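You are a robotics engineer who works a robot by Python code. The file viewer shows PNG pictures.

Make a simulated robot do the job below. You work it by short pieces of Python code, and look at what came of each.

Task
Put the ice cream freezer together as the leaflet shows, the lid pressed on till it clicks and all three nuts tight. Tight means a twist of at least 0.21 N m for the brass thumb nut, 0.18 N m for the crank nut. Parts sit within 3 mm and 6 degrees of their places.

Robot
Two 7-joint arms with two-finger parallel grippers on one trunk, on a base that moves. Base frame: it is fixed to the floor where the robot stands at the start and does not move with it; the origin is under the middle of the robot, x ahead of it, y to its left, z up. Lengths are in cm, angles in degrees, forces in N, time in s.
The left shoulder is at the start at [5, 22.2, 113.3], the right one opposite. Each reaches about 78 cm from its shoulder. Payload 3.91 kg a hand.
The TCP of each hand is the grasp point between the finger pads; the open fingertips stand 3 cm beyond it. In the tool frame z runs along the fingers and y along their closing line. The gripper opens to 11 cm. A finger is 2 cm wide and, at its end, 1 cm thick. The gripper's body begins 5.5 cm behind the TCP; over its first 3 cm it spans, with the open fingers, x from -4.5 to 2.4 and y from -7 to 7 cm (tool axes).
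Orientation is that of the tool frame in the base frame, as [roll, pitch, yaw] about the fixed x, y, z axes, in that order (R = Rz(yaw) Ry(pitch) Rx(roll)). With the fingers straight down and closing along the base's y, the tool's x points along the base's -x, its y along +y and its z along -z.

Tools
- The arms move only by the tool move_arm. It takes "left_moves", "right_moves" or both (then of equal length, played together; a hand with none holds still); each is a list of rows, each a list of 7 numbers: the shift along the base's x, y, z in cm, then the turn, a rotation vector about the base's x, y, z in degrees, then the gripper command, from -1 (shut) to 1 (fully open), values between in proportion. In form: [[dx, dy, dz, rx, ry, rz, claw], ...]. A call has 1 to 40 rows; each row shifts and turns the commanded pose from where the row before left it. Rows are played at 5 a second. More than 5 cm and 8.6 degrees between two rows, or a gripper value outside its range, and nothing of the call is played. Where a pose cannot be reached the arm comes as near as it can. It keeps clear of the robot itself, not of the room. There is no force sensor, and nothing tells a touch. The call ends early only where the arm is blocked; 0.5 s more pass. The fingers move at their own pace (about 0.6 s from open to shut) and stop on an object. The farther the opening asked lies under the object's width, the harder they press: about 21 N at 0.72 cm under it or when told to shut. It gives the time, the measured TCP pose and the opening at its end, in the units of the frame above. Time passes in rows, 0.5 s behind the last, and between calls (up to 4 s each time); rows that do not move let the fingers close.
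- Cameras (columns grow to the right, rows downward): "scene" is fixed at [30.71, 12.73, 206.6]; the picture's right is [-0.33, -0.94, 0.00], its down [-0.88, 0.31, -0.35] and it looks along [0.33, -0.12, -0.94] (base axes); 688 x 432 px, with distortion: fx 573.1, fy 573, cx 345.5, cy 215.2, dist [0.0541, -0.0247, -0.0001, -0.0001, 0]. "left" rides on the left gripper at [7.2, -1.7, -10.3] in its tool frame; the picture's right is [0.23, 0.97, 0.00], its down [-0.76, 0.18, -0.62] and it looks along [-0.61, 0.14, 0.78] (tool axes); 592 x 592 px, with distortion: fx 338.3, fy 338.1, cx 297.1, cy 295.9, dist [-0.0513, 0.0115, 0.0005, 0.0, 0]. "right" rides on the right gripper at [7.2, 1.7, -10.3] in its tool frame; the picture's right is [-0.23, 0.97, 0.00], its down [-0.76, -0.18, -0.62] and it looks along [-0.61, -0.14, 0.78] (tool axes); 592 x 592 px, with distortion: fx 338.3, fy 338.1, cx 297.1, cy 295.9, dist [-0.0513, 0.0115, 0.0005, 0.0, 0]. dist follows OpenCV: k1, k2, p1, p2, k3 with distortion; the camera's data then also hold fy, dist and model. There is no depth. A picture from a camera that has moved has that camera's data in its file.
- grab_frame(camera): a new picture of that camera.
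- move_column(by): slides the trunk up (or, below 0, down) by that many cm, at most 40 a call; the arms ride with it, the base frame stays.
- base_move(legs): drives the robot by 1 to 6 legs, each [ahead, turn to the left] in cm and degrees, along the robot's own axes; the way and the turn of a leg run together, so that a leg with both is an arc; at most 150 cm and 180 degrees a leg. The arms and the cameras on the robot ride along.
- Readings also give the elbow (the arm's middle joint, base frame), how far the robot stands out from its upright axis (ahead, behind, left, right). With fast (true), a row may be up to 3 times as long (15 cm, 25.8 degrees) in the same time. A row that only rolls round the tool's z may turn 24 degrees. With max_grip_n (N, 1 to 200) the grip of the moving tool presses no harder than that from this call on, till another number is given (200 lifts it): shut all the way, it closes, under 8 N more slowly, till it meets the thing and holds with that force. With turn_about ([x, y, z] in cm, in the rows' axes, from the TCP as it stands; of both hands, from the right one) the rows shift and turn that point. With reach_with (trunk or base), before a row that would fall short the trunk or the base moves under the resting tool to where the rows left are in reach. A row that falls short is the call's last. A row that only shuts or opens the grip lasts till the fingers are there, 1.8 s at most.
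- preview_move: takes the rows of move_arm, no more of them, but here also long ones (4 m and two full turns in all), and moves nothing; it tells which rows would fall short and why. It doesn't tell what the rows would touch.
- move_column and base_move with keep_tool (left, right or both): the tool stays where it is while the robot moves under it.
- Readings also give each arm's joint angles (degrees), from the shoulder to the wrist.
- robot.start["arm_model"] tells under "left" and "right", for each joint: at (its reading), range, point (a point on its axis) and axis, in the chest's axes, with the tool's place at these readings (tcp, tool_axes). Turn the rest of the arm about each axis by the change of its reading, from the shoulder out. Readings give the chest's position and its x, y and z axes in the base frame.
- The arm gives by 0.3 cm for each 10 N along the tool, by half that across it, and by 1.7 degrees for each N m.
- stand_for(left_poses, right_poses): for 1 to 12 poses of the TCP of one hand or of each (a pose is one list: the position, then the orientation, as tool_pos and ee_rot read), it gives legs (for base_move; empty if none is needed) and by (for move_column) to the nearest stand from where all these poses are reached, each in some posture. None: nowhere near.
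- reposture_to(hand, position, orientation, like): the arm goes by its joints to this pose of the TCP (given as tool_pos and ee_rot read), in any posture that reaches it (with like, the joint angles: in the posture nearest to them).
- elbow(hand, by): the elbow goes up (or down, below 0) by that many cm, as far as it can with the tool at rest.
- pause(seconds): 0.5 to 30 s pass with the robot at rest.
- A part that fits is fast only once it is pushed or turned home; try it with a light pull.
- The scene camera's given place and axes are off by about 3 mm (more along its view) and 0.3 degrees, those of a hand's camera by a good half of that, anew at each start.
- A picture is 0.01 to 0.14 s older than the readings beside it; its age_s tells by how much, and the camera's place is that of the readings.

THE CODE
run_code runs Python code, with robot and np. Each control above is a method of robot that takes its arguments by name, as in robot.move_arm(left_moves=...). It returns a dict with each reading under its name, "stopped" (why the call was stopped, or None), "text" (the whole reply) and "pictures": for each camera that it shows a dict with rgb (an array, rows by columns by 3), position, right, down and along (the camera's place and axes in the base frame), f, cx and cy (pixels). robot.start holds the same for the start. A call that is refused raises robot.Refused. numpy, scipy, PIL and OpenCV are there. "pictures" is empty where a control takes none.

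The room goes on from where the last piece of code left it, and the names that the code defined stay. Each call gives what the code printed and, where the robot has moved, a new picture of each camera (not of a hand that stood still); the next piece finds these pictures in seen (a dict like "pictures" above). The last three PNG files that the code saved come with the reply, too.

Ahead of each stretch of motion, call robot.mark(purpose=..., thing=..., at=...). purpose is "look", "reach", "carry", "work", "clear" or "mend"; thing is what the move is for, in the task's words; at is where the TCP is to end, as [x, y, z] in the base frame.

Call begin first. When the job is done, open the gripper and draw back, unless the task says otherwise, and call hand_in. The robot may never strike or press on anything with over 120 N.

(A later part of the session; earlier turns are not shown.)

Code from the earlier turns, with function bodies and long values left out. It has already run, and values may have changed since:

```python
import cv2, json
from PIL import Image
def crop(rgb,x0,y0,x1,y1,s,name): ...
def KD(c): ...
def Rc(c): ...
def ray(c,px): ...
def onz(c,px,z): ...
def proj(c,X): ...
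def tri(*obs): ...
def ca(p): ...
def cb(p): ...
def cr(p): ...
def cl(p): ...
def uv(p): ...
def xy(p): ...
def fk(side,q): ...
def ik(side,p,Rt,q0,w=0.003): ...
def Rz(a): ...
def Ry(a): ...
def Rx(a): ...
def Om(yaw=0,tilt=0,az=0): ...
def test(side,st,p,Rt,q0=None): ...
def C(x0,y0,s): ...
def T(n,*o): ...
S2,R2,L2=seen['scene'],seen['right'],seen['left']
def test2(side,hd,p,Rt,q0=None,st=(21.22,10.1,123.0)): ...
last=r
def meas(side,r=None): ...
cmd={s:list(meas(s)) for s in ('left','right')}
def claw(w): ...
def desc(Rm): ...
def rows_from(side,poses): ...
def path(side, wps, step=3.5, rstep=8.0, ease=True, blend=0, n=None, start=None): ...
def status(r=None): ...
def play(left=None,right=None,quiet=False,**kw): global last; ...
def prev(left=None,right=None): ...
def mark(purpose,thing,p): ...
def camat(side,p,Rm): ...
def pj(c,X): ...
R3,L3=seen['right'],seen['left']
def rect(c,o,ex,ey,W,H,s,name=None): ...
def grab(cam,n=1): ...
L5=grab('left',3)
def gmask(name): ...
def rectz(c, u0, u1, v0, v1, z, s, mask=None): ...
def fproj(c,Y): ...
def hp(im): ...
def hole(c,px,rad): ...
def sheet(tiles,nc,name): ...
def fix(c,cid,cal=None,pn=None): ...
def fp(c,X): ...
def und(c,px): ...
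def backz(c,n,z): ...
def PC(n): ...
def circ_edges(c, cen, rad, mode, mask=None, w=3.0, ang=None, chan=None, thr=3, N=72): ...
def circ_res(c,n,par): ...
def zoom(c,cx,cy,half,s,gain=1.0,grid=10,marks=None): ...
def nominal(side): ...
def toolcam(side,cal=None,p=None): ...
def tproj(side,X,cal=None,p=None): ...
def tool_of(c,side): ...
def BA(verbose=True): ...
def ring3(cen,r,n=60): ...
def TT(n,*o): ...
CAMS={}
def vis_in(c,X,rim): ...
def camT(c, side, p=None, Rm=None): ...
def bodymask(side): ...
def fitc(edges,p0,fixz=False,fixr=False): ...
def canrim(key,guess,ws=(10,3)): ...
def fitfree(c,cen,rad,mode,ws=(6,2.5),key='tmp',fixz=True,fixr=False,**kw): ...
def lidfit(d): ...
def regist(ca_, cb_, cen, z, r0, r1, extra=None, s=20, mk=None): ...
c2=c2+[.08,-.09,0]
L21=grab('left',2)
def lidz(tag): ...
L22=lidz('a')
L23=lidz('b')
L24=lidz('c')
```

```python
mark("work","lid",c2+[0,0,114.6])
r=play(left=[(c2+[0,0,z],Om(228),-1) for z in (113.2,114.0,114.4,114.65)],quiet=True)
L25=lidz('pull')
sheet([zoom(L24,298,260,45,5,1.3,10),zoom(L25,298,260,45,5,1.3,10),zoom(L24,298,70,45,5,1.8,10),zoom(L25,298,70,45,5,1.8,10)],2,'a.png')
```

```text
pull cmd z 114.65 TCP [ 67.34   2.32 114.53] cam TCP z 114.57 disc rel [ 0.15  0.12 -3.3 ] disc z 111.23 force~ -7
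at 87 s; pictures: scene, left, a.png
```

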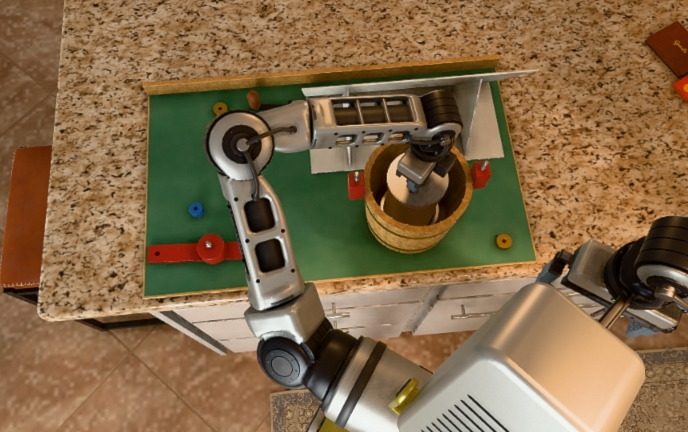

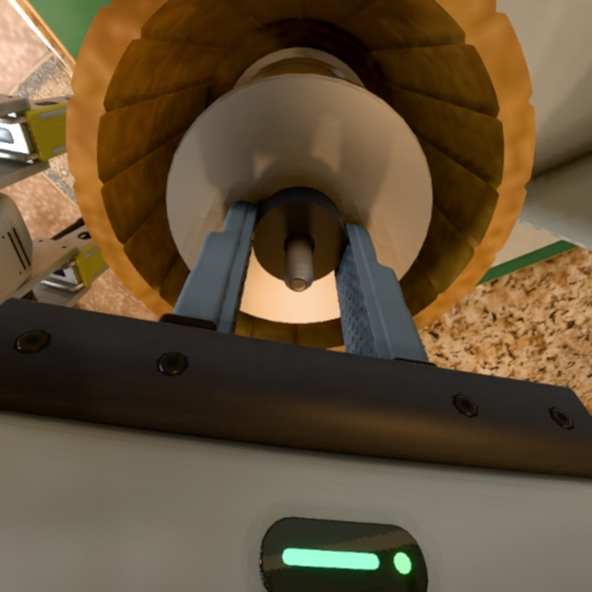

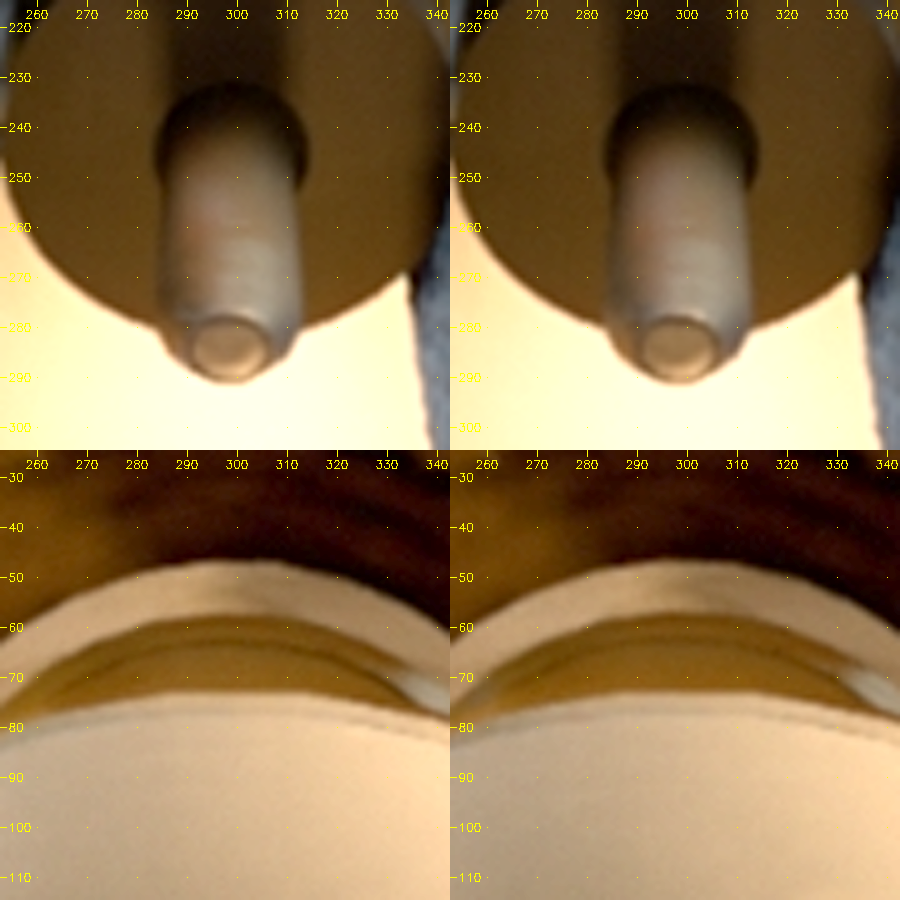

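```python
c3=c2+[.0,-.10,0]
mark("work","lid",c3+[0,0,114])
pl=[(c3+[0,0,114.3],Om(228),-1),(c3+[0,0,113.9],Om(228),-1),(c3+[0,0,113.9],Om(228),claw(5.5))]
r=play(left=pl,quiet=True); print(meas('left')[0],last['left_grip_width'])
pre=np.array([62.6,43.04,105.0])
mark("reach","crossbar",pre)
r=play(left=path('left',[(c3+[0,0,119.8],None,claw(6)),((66.5,8,121),Om(222),claw(7)),((65,22,119),Om(203),claw(7.6)),((62.8,41.5,109),Om(179),claw(7.6)),(pre,Om(177.3),claw(7.6))],step=3.8,blend=1))
L26=grab('left',2); CAMS['L26']=camT(L26,'left'); S26=grab('scene',3); CAMS['S26']=fix(S26,'scene')
Image.fromarray(zoom(S26,418,190,80,8,1.2,20)).save('a.png')
crop(L26['rgb'],0,60,592,360,2.6,'b.png')
```

```text
[ 67.29   2.13 114.1 ] 5.5
left p [ 62.63  42.98 105.05] ori (177.3, 0.2, -93.0) w 7.57 err [ 0.03 -0.06  0.05] [-0.2  0.  -0. ] q [-61.7, 47.3, 81.9, 125.7, -97.9, 111.5, 25.2]
right p [ 38.47 -11.9  136.41] ori (-34.9, 0.1, 55.0) w 10.99 err [ 0.07  0.13 -0.02] [0. 0. 0.] q [132.5, 26.3, -72.4, 97.7, -42.4, 115.0, -91.0]
t 93.7 chest [ 21.32  10.03 122.86] stopped None
at 94 s; pictures: scene, left, a.png, b.png
```

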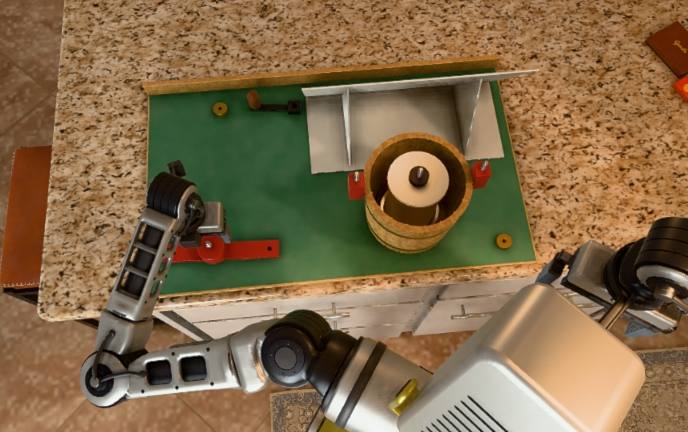

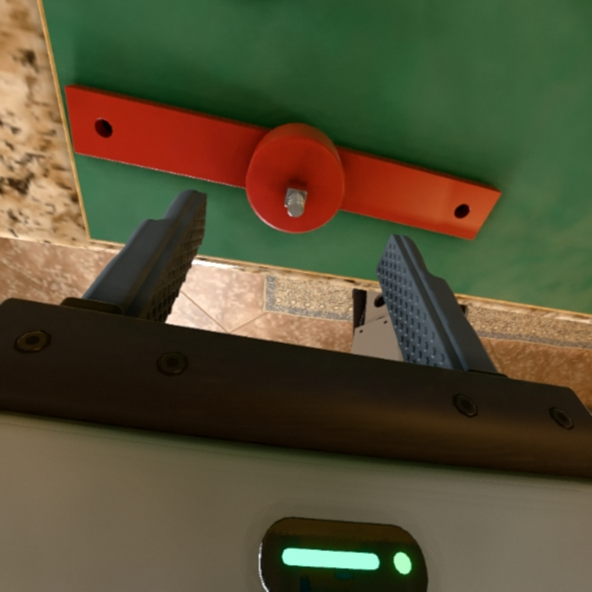

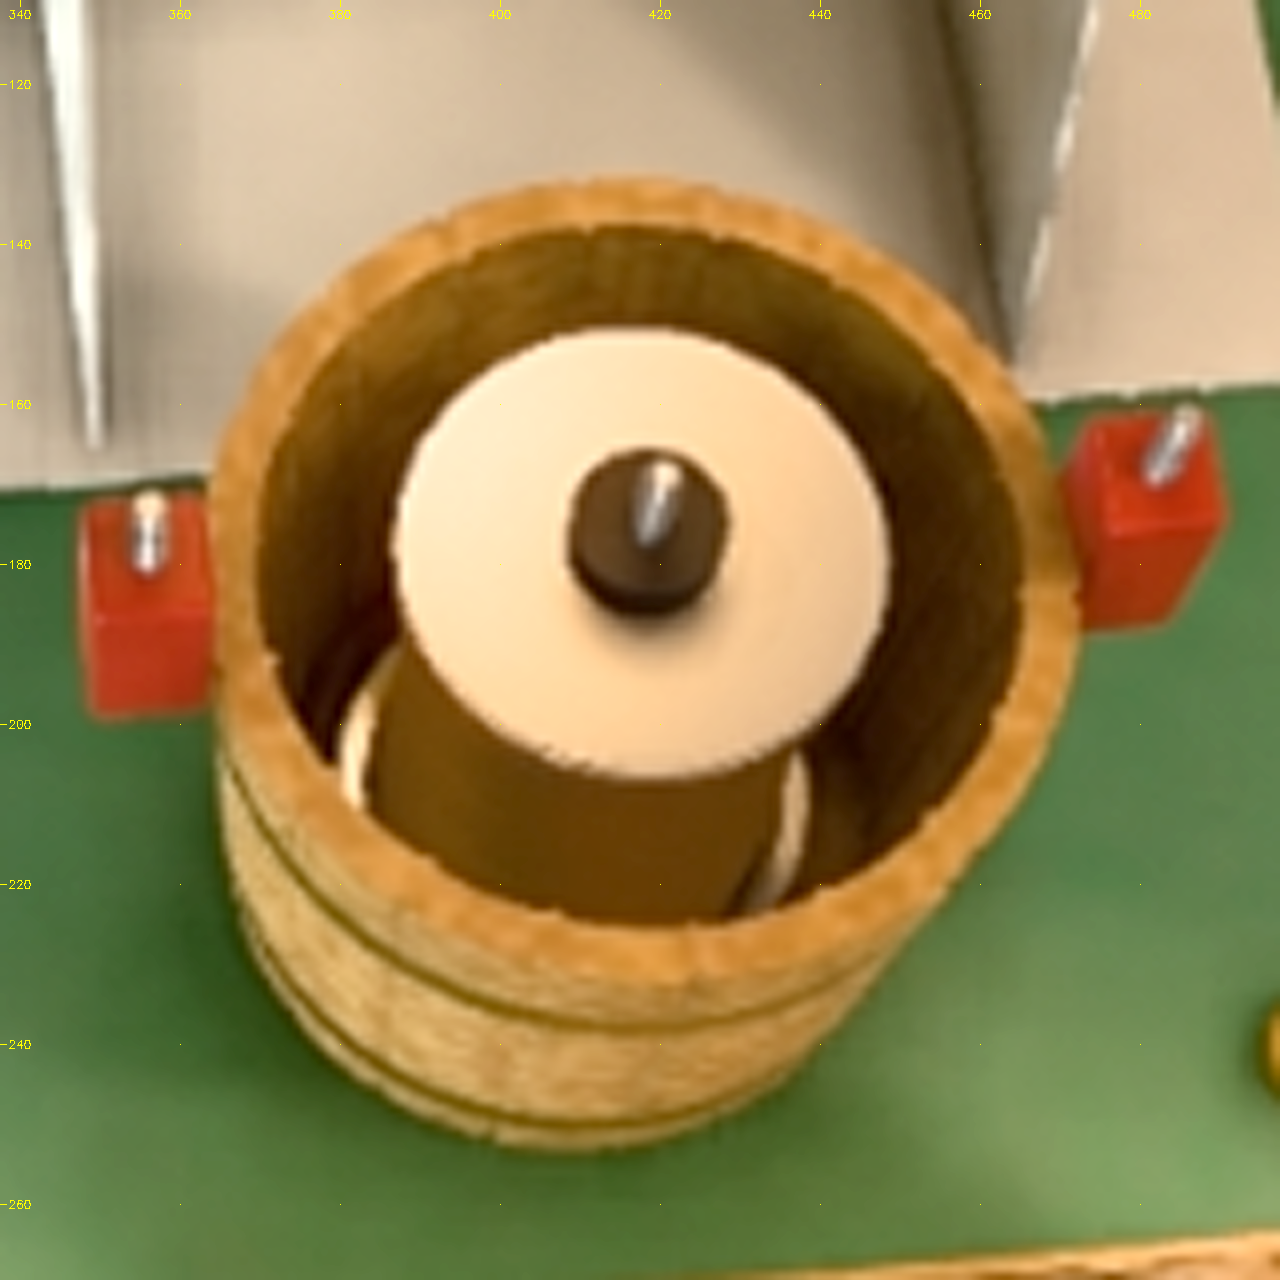

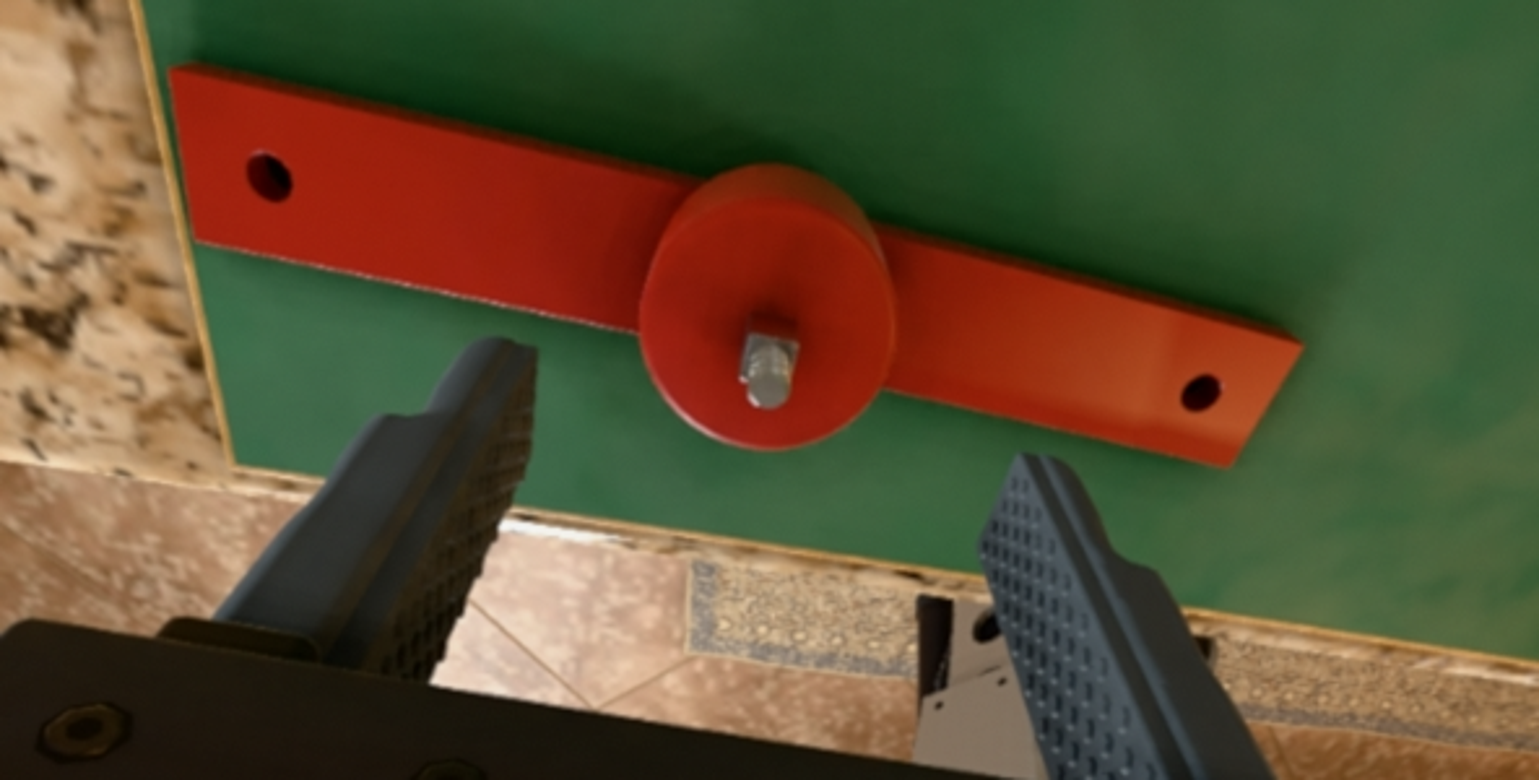

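```python
print(uv(last['left_elbow']))
d=CAMS['L26']
hl,e1,_=fitfree(d,[63.14,54.3,93.92],.52,1,chan=(1,0,0),ws=(5,2),thr=2); hr,e2,_=fitfree(d,[62.06,31.77,93.92],.52,1,chan=(1,0,0),ws=(5,2),thr=2)
print(hl,e1,hr,e2,(hl+hr)/2,np.hypot(*(hl-hr)[:2]),np.degrees(np.arctan2(*(hl-hr)[1::-1])))
for z in (96.4,96.8,97.2):
    print(z,fitfree(d,[62.6,43.05,z],2.6,-1,chan=(1,-.5,0),ws=(6,2),ang=np.r_[np.linspace(125,235,40),np.linspace(62,70,4),np.linspace(285,295,4)])[:2])
print('corners',backz(d,und(d,[(65,87.5),(75,152.5),(500.5,193),(473,239)]),93.92))
TT('centre stud top',('S0',ca((350,826))),(d,(295,208.5)))
cS=CAMS['S26']
print('lid',fitfree(cS,[67.4,2.43,110.78],5.5,-1,chan=(.3,.3,.4),ws=(3,2),ang=np.linspace(-95,100,50))[:2])
print('rim',fitfree(cS,[67.4,2.43,109.97],8.73,1,chan=(1,0,0),ws=(3,2))[:2],fitfree(PC('S0'),[67.4,2.43,109.97],8.73,1,chan=(1,0,0),ws=(3,2))[:2])
sheet([zoom(L26,296,198,22,14,1.3,5),zoom(L5,303,305,28,11,1.2,5),zoom(R2,425,275,22,14,1.2,5),zoom(L3,266,295,22,14,1.2,5)],2,'a.png')
```

```text
[ 38.01  53.74 114.02]
[63.12 54.42 93.92  0.48] 0.05 [62.02 31.94 93.92  0.48] 0.04 [62.57 43.18 93.92  0.48] 22.50799867839628 87.20698736307216
96.4 (array([62.42, 43.14, 96.4 ,  2.75]), 0.15)
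96.8 (array([62.57, 43.16, 96.8 ,  2.69]), 0.13)
97.2 (array([62.72, 43.19, 97.2 ,  2.63]), 0.13)
corners [[64.92 56.17 93.92]
 [61.44 56.33 93.92]
 [63.66 30.01 93.92]
 [60.23 30.14 93.92]]
centre stud top [62.53 43.08 99.26] [[-0.3, 0.1], [1.3, -0.3]]
lid (array([ 67.46,   2.44, 110.78,   5.57]), 0.06)
rim (array([ 67.41,   2.4 , 109.97,   8.74]), 0.12) (array([ 67.41,   2.42, 109.97,   8.74]), 0.21)
at 94 s; pictures: a.png
```

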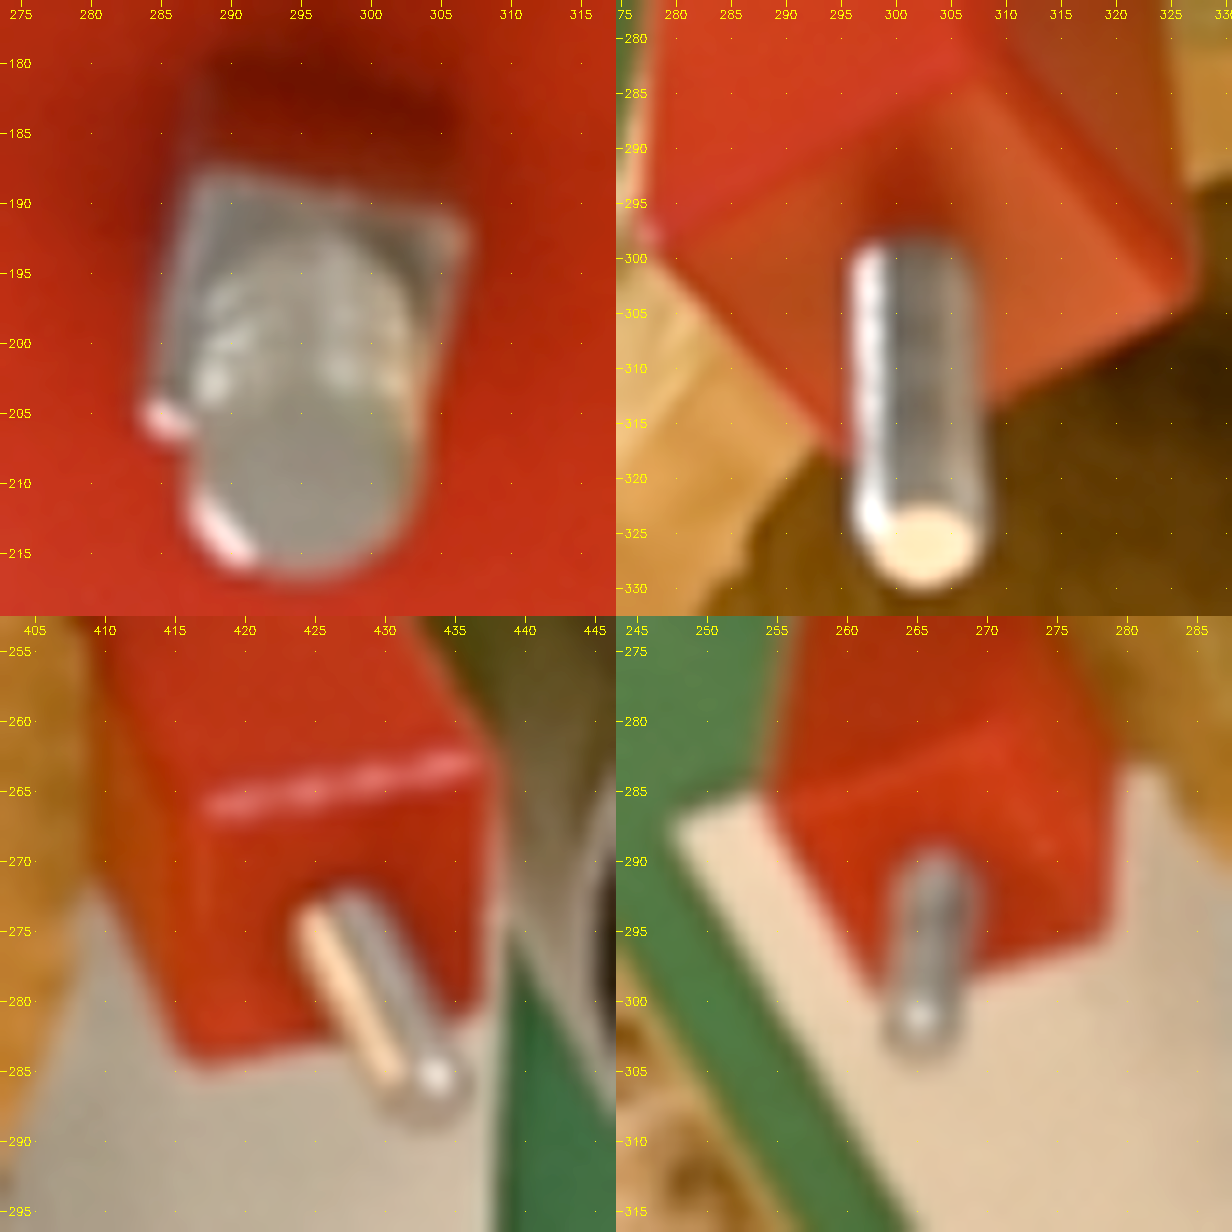

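```python
sL=TT('studL top',('L5',(302.3,326)),('R2',(433,286.3)),(cS,(356.3,172.6))); TT('studL base',('L5',(301.8,302.3)),('R2',(427,275)),(cS,(356,179)))
sR=TT('studR top',('L3',(265.4,301.3)),('R2',(248.3,317.8)),(cS,(485.7,162.2)))
print((sL+sR)/2,np.degrees(np.arctan2(*(sL-sR)[1::-1])),np.linalg.norm(sL-sR))
g=np.array([62.57,43.18,97.15]); Ob=Om(177.2)
mark("reach","crossbar",g)
pl=path('left',[(g+[0,0,3.5],Ob,claw(7.4)),(g,None,claw(7.0))],step=1.9)
pl+=[(g,Ob,-1),(g,Ob,-1)]
r=play(left=pl)
if 5.0<last['left_grip_width']<5.7:
    mark("carry","crossbar",(67.4,2.43,117.1))
    r=play(left=[(g+[0,0,z],Ob,-1) for z in (.3,.9,1.8,2.8,3.6,4)])
L27=grab('left',2); CAMS['L27']=camT(L27,'left'); d=CAMS['L27']
def barfit(d,dz=-3.25):
    p,Rm=cmd['left']; y=Rm[:,1]; out=[]
    for s_ in (-1,1):
        h,e,_=fitfree(d,p+s_*11.25*y+[0,0,dz],.48,1,chan=(1,0,0),ws=(7,2.5),thr=2,fixr=True); out.append(h[:3])
    a,b=out; print('holes',a,b,'mid rel TCP',(a+b)/2-p,'span',np.linalg.norm(a-b).round(2),'az',np.degrees(np.arctan2(*(a-b)[1::-1])).round(2)); return a,b
a,b=barfit(d)
crop(L27['rgb'],0,80,592,380,2.6,'b.png')
```

```text
studL top [ 67.4   13.68 115.5 ] [[0.1, -0.5], [0.2, 0.8], [0.2, 0.6]]
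studL base [ 67.4   13.7  113.04] [[-0.1, -0.1], [0.1, -0.1], [0.1, -0.1]]
studR top [ 67.56  -8.98 115.  ] [[-0.2, 0.5], [-0.2, -0.4], [-0.3, 0.1]]
[ 67.48   2.35 115.25] 90.40525827678896 22.67112403503862
left p [62.66 43.19 97.25] ori (177.0, 0.4, -59.0) w 5.37 err [0.09 0.01 0.1 ] [-0.3 -0.2 -0.2] q [-57.4, 41.2, 65.9, 123.9, -110.6, 101.8, 20.0]
right p [ 38.46 -11.93 136.41] ori (-34.9, 0.1, 55.0) w 10.99 err [ 0.06  0.1  -0.02] [0. 0. 0.] q [132.4, 26.4, -72.4, 98.0, -42.5, 114.8, -91.0]
t 95.9 chest [ 21.19   9.97 123.05] stopped None
left p [ 62.65  43.28 101.26] ori (177.0, 0.3, -75.0) w 5.37 err [0.08 0.1  0.11] [-0.3 -0.1 -0.2] q [-57.3, 43.3, 73.4, 125.6, -105.3, 108.6, 21.7]
right p [ 38.4  -11.95 136.4 ] ori (-34.9, 0.1, 55.0) w 10.99 err [ 0.    0.07 -0.03] [0. 0. 0.] q [132.4, 26.3, -72.4, 97.9, -42.5, 114.8, -91.0]
t 97.6 chest [ 21.23  10.03 123.05] stopped None
holes [63.03 54.45 97.9 ] [62.05 31.99 97.9 ] mid rel TCP [-0.03  0.04 -3.25] span 22.48 az 87.5
at 98 s; pictures: scene, left, b.png
```

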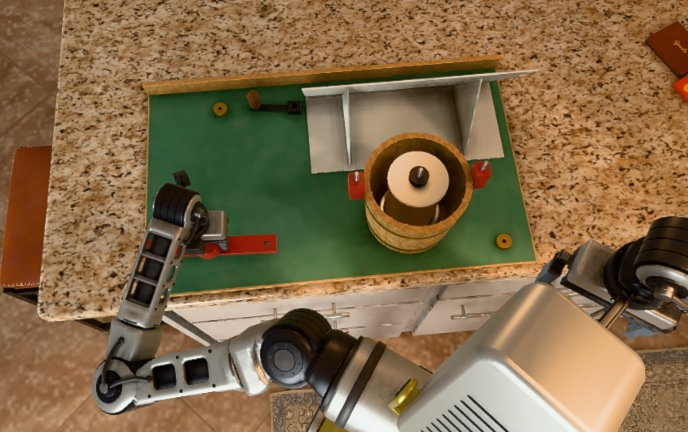

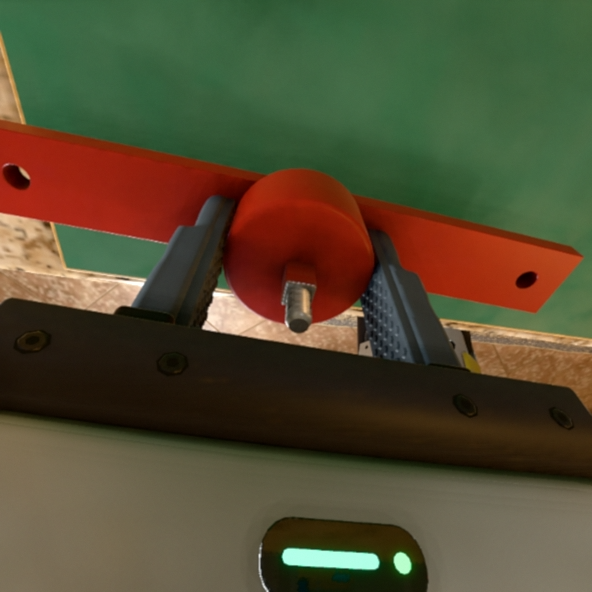

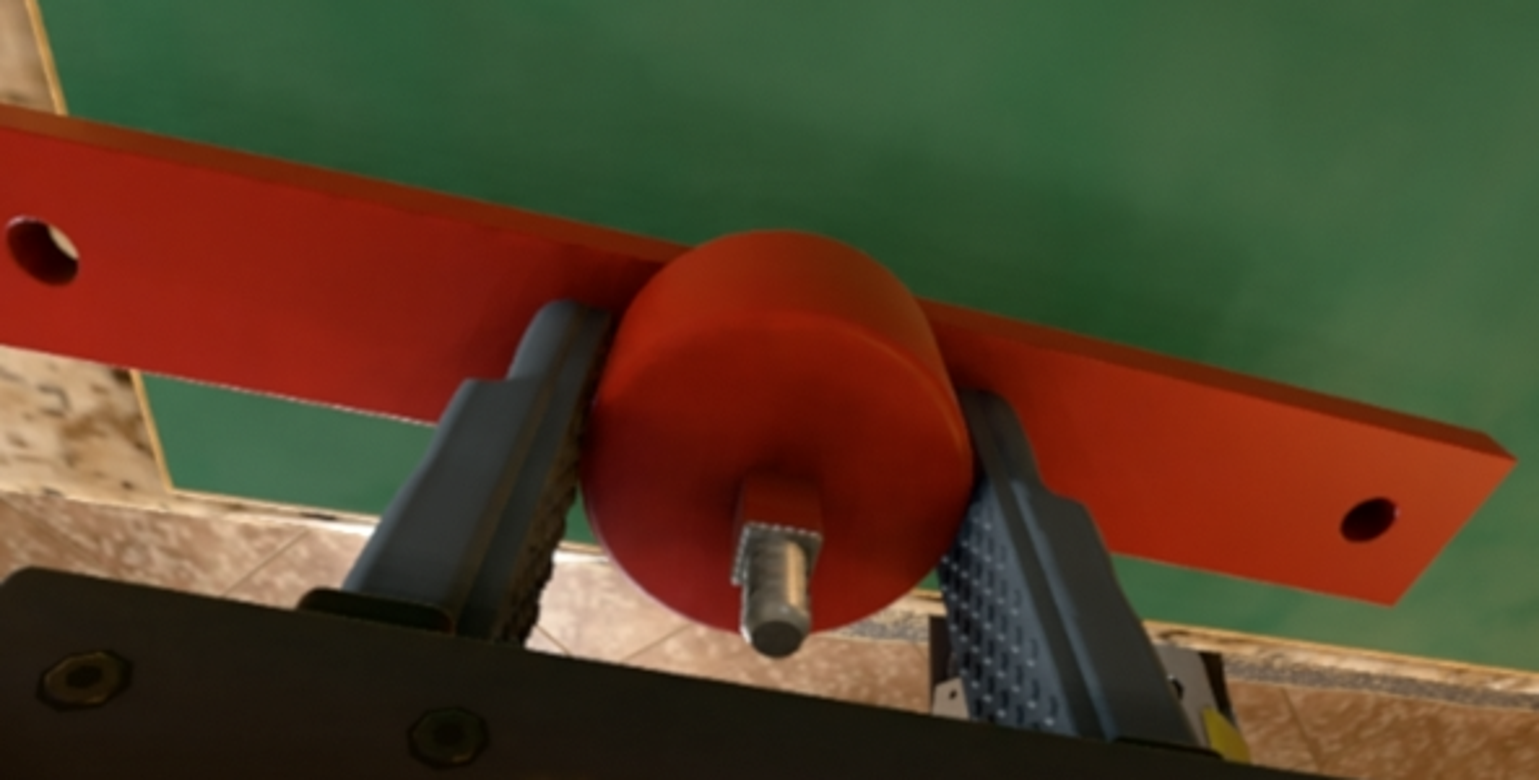

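```python
Ob2=Om(180.0)
hov=np.array([64.3,2.42,120.7])
pl=path('left',[((63.5,39,108),None,-1),((63.8,27.5,120.5),Om(179),-1),((64,20,121.5),None,-1),((64.2,6,121.5),Ob2,-1),(hov,Ob2,-1)],step=2.6,blend=1)
print(len(pl)); r_=prev(left=pl)
for p_ in pl: print(p_[0],'right end v',round(p_[0][1]-13.1,1),'underside',round(p_[0][2]-4.25,1))
```

```text
21
left hand would fall short: row 7, 8, 9, 10 (row 7: joint 1, 6 at its end (1 is at the shoulder); short by 2.6 cm and 0.0 degrees; another posture of the arm reaches the last pose; with reach_with the robot looks for a place from which the rows are in reach)
[ 62.72  42.51 102.24] right end v 29.4 underside 98.0
[ 63.02  41.18 104.43] right end v 28.1 underside 100.2
[ 63.3   39.82 106.6 ] right end v 26.7 underside 102.4
[ 63.48  38.3  108.66] right end v 25.2 underside 104.4
[ 63.56  36.61 110.6 ] right end v 23.5 underside 106.3
[ 63.61  34.86 112.5 ] right end v 21.8 underside 108.2
[ 63.65  33.12 114.39] right end v 20.0 underside 110.1
[ 63.7   31.37 116.29] right end v 18.3 underside 112.0
[ 63.74  29.62 118.19] right end v 16.5 underside 113.9
[ 63.79  27.73 119.8 ] right end v 14.6 underside 115.6
[ 63.85  25.48 120.73] right end v 12.4 underside 116.5
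[ 63.92  22.94 121.11] right end v 9.8 underside 116.9
[ 63.98  20.38 121.38] right end v 7.3 underside 117.1
[ 64.03  17.81 121.49] right end v 4.7 underside 117.2
[ 64.07  15.23 121.5 ] right end v 2.1 underside 117.2
[ 64.11  12.65 121.5 ] right end v -0.5 underside 117.2
[ 64.14  10.07 121.5 ] right end v -3.0 underside 117.2
[ 64.18   7.49 121.46] right end v -5.6 underside 117.2
[ 64.23   4.94 121.2 ] right end v -8.2 underside 117.0
[ 64.28   3.18 120.87] right end v -9.9 underside 116.6
[ 64.3    2.42 120.7 ] right end v -10.7 underside 116.4
at 98 s; pictures: scene
```

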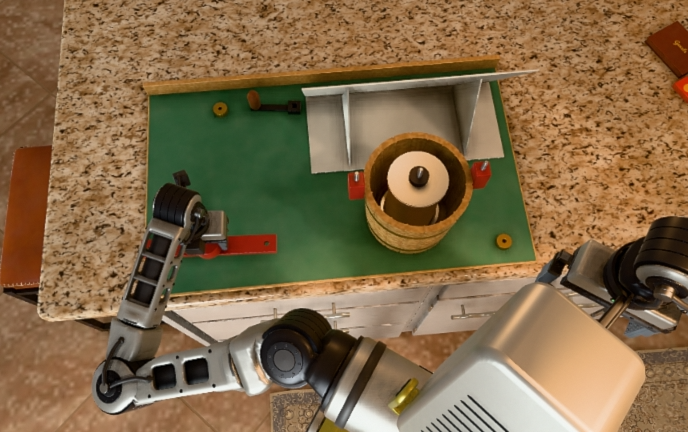

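```python
for tl in (10,14,18):
    pl=path('left',[((63.8,39,106.5),Om(178,tl*.6,-50),-1),((64,28,118.5),Om(179,tl,-55),-1),((64,20,121.3),Om(179.5,tl*.6,-60),-1),((64.2,8,121.5),Ob2,-1),(hov,Ob2,-1)],step=2.6,blend=1)
    print(tl,len(pl)); r_=prev(left=pl)
    if 'every row' in r_['text']: break
for p_,R_,_ in pl: print(p_,'right end',p_+R_@[0,13.1,4.25],'left end',p_+R_@[0,-13.1,4.25])
```

```text
10 21
every row is in reach
[ 62.8   42.41 102.13] right end [62.24 29.27 98.07] left end [63.46 55.44 97.7 ]
[ 63.25  40.88 104.09] right end [ 62.85  27.62 100.41] left end [63.95 53.77 99.29]
[ 63.62  39.32 106.03] right end [ 63.38  25.95 102.73] left end [ 64.38  52.06 100.87]
[ 63.81  37.68 107.93] right end [ 63.64  24.26 104.83] left end [ 64.58  50.35 102.59]
[ 63.85  35.98 109.8 ] right end [ 63.74  22.53 106.83] left end [ 64.62  48.6  104.34]
[ 63.89  34.27 111.66] right end [ 63.82  20.79 108.82] left end [ 64.65  46.83 106.08]
[ 63.92  32.56 113.53] right end [ 63.89  19.06 110.82] left end [ 64.67  45.07 107.82]
[ 63.95  30.85 115.39] right end [ 63.97  17.32 112.82] left end [ 64.7   43.31 109.56]
[ 63.98  29.11 117.2 ] right end [ 64.05  15.55 114.76] left end [ 64.72  41.51 111.25]
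[ 64.    27.11 118.63] right end [ 64.1   13.55 116.21] left end [ 64.7   39.5  112.66]
[ 64.    24.82 119.61] right end [ 64.1   11.3  116.99] left end [ 64.59  37.31 113.83]
[ 64.    22.44 120.45] right end [ 64.09   8.96 117.61] left end [ 64.48  35.01 114.85]
[ 64.01  20.01 121.06] right end [ 64.09   6.58 118.02] left end [ 64.38  32.67 115.65]
[ 64.04  17.53 121.34] right end [ 64.11   4.16 118.04] left end [ 64.33  30.29 116.16]
[ 64.08  15.   121.38] right end [ 64.14   1.69 117.83] left end [ 64.29  27.86 116.45]
[ 64.13  12.47 121.43] right end [ 64.16  -0.76 117.62] left end [ 64.26  25.42 116.74]
[ 64.17   9.95 121.46] right end [ 64.18  -3.21 117.4 ] left end [ 64.22  22.98 117.01]
[ 64.21   7.43 121.34] right end [ 64.21  -5.67 117.09] left end [ 64.21  20.53 117.09]
[ 64.26   4.92 121.06] right end [ 64.26  -8.18 116.81] left end [ 64.26  18.02 116.81]
[ 64.29   3.17 120.81] right end [ 64.29  -9.93 116.56] left end [ 64.29  16.27 116.56]
[ 64.3    2.42 120.7 ] right end [ 64.3  -10.68 116.45] left end [ 64.3   15.52 116.45]
at 98 s; pictures: scene
```

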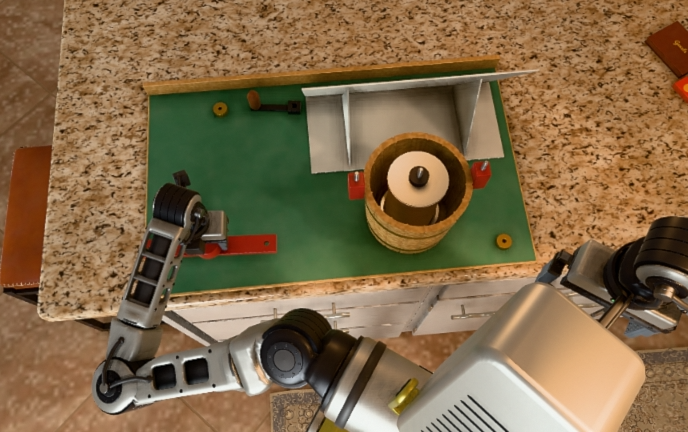

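```python
r=play(left=pl)
L28=grab('left',2); CAMS['L28']=camT(L28,'left'); d=CAMS['L28']
print(tool_of(L28,'left')[0],desc(tool_of(L28,'left')[1]))
a,b=barfit(d)
m=fp(d,[(67.4,13.68,115.4),(67.4,13.68,113.0),(67.45,-8.83,115.4),(67.45,-8.83,113),(67.43,2.43,114.4)]); print(m)
sheet([zoom(L28,m[0][0],m[0][1],40,8,1.2,10,m),zoom(L28,m[2][0],m[2][1],40,8,1.2,10,m),zoom(L28,m[4][0],m[4][1],40,8,1.2,10,m)],2,'a.png')
```

```text
left p [ 64.38   2.47 120.88] ori (179.7, 0.2, -64.0) w 5.37 err [0.08 0.05 0.18] [-0.2 -0.1 -0.3] q [-48.8, 136.1, 70.6, 105.0, -59.7, 92.9, 91.5]
right p [ 38.4  -11.99 136.4 ] ori (-34.9, 0.1, 55.0) w 10.99 err [-0.    0.04 -0.03] [0. 0. 0.] q [132.6, 26.2, -72.4, 97.6, -42.4, 115.1, -91.1]
t 102.3 chest [ 21.37  10.09 122.82] stopped None
[ 64.33   2.34 120.76] (179.9, 0.0, -59.0)
holes [ 64.23  13.68 117.45] [ 64.33  -8.79 117.45] mid rel TCP [-0.02  0.03 -3.25] span 22.47 az 90.26
[[ 29.65  78.56]
 [ 63.88  72.39]
 [544.4  202.39]
 [518.42 183.91]
 [313.09 136.9 ]]
at 102 s; pictures: scene, left, a.png
```

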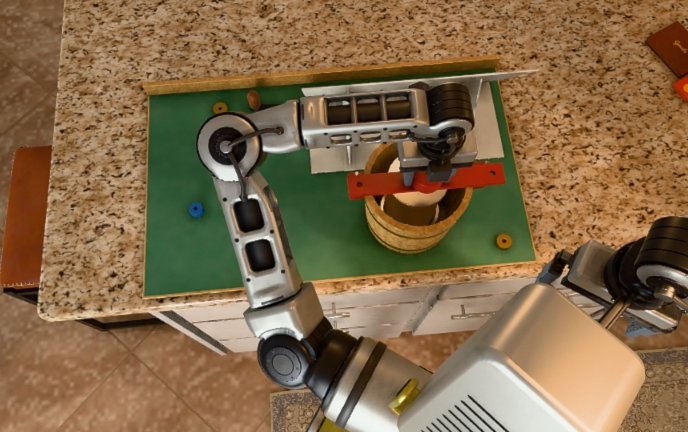

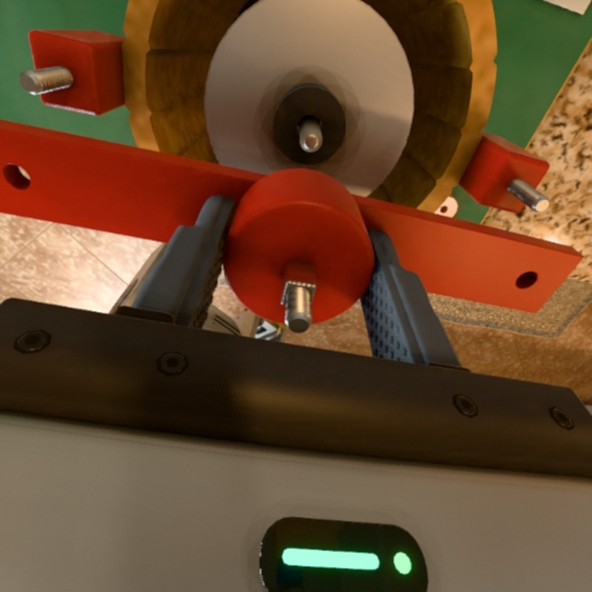

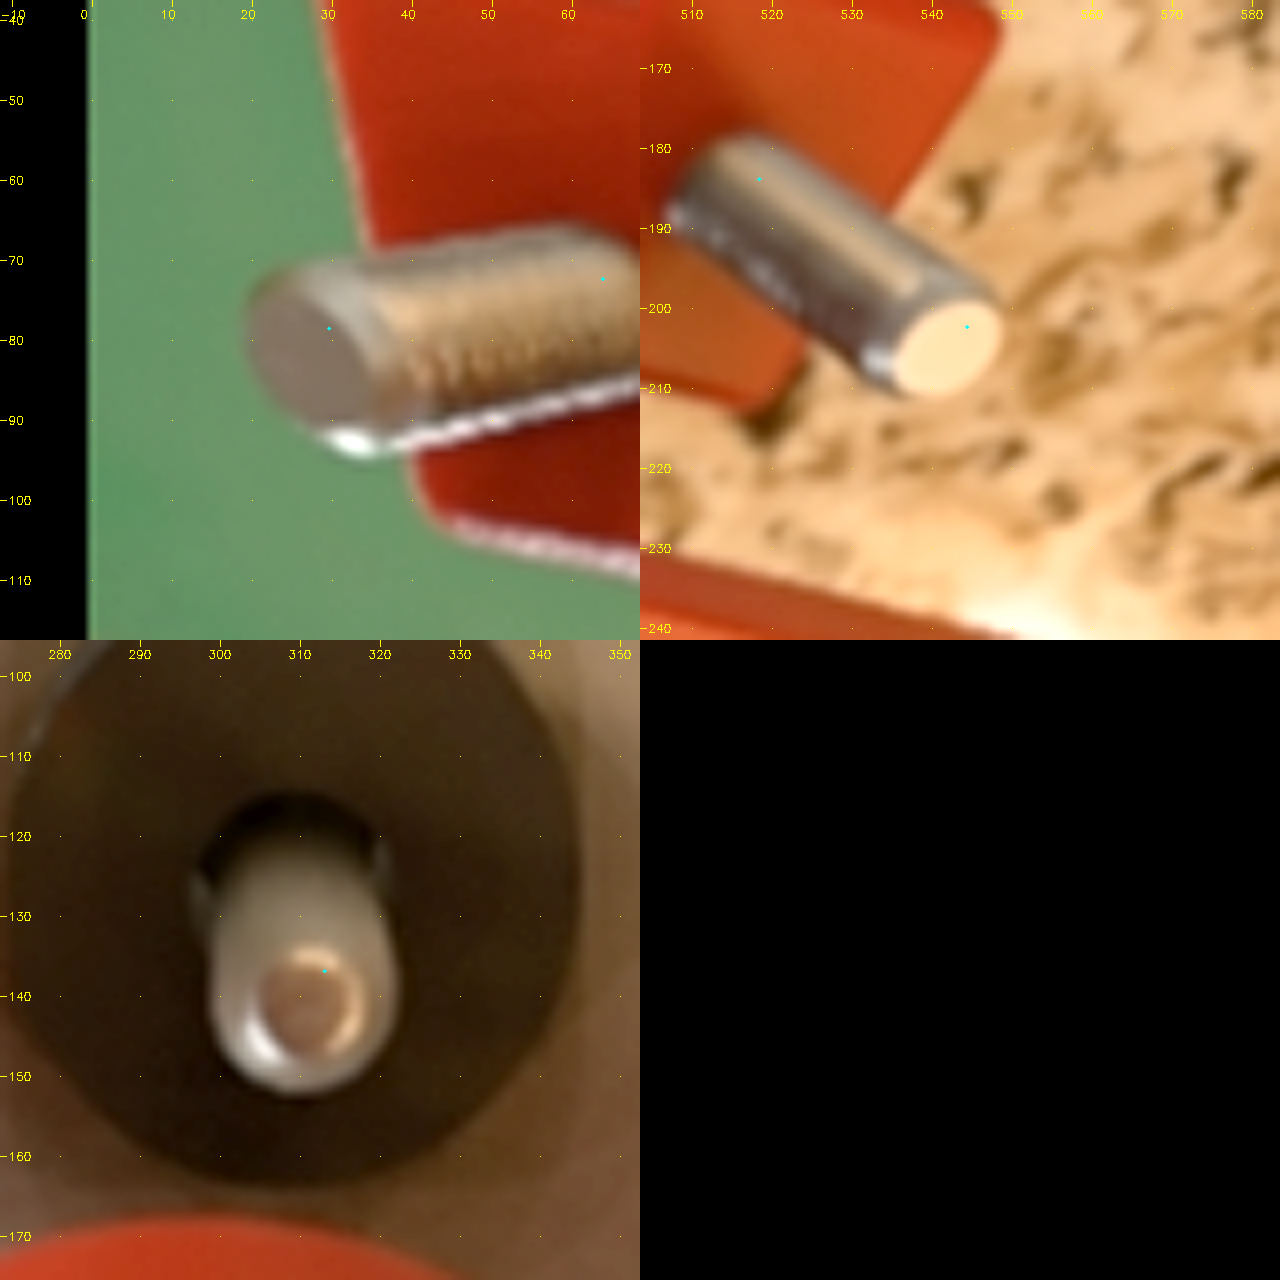

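```python
for z in (115.2,115.3,115.4,115.5):
    X=backz(d,und(d,[(27.0,82.8),(541.9,204.9)]),z); print(z,X[:,:2].ravel(),X.mean(0),np.linalg.norm(X[0]-X[1]).round(2),np.degrees(np.arctan2(*(X[0]-X[1])[1::-1])).round(2),'shaft',backz(d,und(d,[(310.5,141.7)]),z-1.0))
print('lid',fitfree(d,[67.3,2.5,110.7],5.5,-1,chan=(.2,.2,.6),ws=(6,2),fixz=False,fixr=True,ang=np.r_[np.linspace(50,130,30),np.linspace(-120,-50,30)])[:2])
```

```text
115.2 [67.18 13.95 67.26 -8.96] [ 67.22   2.49 115.2 ] 22.91 90.21 shaft [[ 67.16   2.47 114.2 ]]
115.3 [67.2  13.88 67.29 -8.88] [ 67.25   2.5  115.3 ] 22.76 90.21 shaft [[ 67.19   2.48 114.3 ]]
115.4 [67.23 13.82 67.31 -8.79] [ 67.27   2.51 115.4 ] 22.61 90.21 shaft [[ 67.21   2.49 114.4 ]]
115.5 [67.25 13.75 67.33 -8.71] [ 67.29   2.52 115.5 ] 22.46 90.21 shaft [[ 67.23   2.5  114.5 ]]
lid (array([ 67.36,   2.53, 110.66,   5.5 ]), 0.12)
at 102 s; pictures: none, as the robot has not moved
```

```python
c4=np.array([67.30,2.49,0])
r=play(left=[(np.array([65.2,2.44,120.7]),Ob2,-1),(np.array([66.5,2.47,120.6]),Ob2,-1),(c4+[-.1,0,120.4],Ob2,-1),(c4+[0,0,120.1],Ob2,-1)])
L29=grab('left',2); CAMS['L29']=camT(L29,'left'); d=CAMS['L29']
a,b=barfit(d)
mkb=np.ones((592,592),np.uint8); cv2.fillPoly(mkb,[np.array([(0,115),(255,168),(300,163),(360,190),(592,245),(592,592),(0,592)])],0)
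p,q_,A,B=regist(CAMS['L28'],d,(67.3,2.5),109.9,8.3,10.3,mk=(mkb,mkb)); print(p*[1,1,100,57.3],q_)
for k in ('L28','L29'): print(k,'lid',fitfree(CAMS[k],[67.33,2.5,110.66],5.5,-1,chan=(.2,.2,.6),ws=(5,2),fixr=True,ang=np.r_[np.linspace(50,85,20),np.linspace(-80,-50,20)],mask=mkb)[:2])
sheet([A,B],2,'a.png')
```

```text
left p [ 67.21   2.59 120.23] ori (179.7, 0.2, -64.0) w 5.37 err [-0.09  0.1   0.13] [-0.2 -0.1 -0.3] q [-50.2, 135.8, 68.7, 100.6, -61.6, 92.7, 86.4]
right p [ 38.41 -11.99 136.38] ori (-34.9, 0.1, 55.0) w 10.99 err [ 0.01  0.03 -0.05] [0. 0. 0.] q [132.6, 26.2, -72.4, 97.6, -42.4, 115.0, -91.1]
t 103.3 chest [ 21.39  10.1  122.82] stopped None
holes [ 67.23  13.75 116.85] [ 67.33  -8.72 116.85] mid rel TCP [-0.02  0.02 -3.25] span 22.47 az 90.25
[ 0.17 -0.08  0.04 -0.07] 0.9277587
L28 lid (array([ 67.37,   2.53, 110.66,   5.5 ]), 0.09)
L29 lid (array([ 67.52,   2.44, 110.66,   5.5 ]), 0.16)
at 103 s; pictures: scene, left, a.png
```

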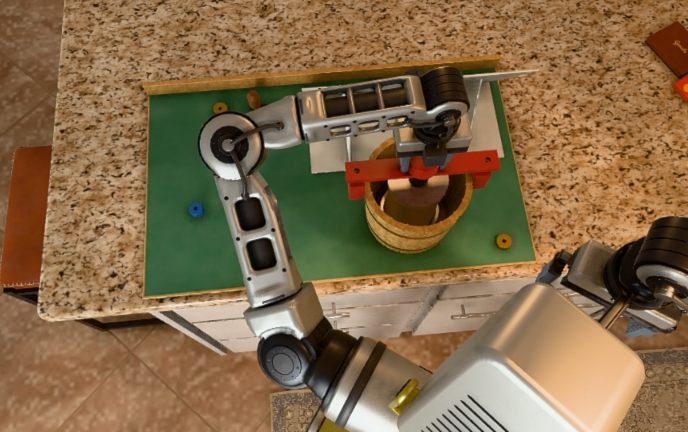

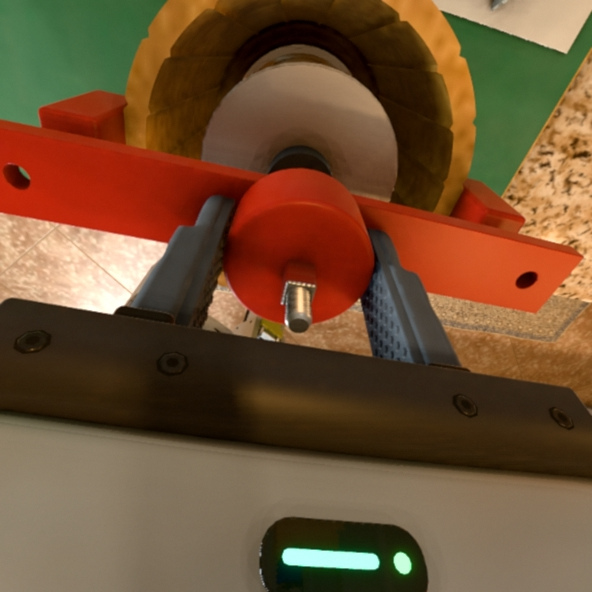

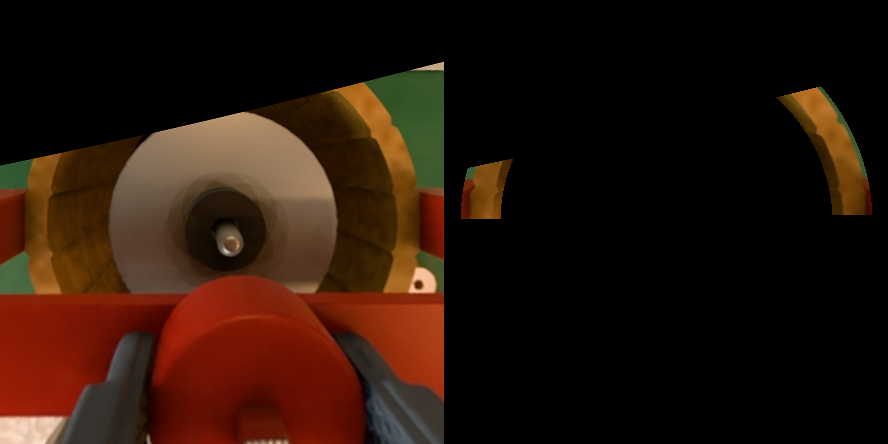

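```python
c4=c4+[.15,-.11,0]
r=play(left=[(c4+[0,0,z],Ob2,-1) for z in (119.9,119.6,119.3,119.0,118.7)])
L30=grab('left',1)
if meas('left')[0][2]<119.05:
    r=play(left=[(c4+[0,0,z],Ob2,-1) for z in (118.2,117.7,117.3,117.0,116.85)])
L31=grab('left',2); CAMS['L31']=camT(L31,'left'); d=CAMS['L31']
crop(L31['rgb'],0,60,592,360,2.6,'b.png')
```

```text
left p [ 67.39   2.35 118.74] ori (179.7, 0.3, -45.0) w 5.37 err [-0.06 -0.03  0.04] [-0.2 -0.2 -0.3] q [-51.1, 135.8, 67.6, 101.5, -62.7, 90.8, 86.7]
right p [ 38.41 -11.99 136.39] ori (-34.9, 0.1, 55.0) w 10.99 err [ 0.01  0.03 -0.04] [0. 0. 0.] q [132.6, 26.2, -72.4, 97.6, -42.4, 115.0, -91.1]
t 104.7 chest [ 21.38  10.08 122.82] stopped None
left p [ 67.42   2.24 117.18] ori (179.7, 0.4, -57.0) w 5.37 err [-0.03 -0.14  0.33] [-0.3 -0.2 -0.3] q [-53.3, 134.9, 67.9, 102.9, -64.6, 89.4, 87.4]
right p [ 38.52 -12.09 136.44] ori (-34.9, 0.1, 55.0) w 10.99 err [ 0.12 -0.06  0.01] [0. 0. 0.] q [132.5, 26.2, -72.4, 97.6, -42.4, 115.0, -91.1]
t 106.1 chest [ 21.33  10.06 122.84] stopped None
at 106 s; pictures: scene, left, b.png
```

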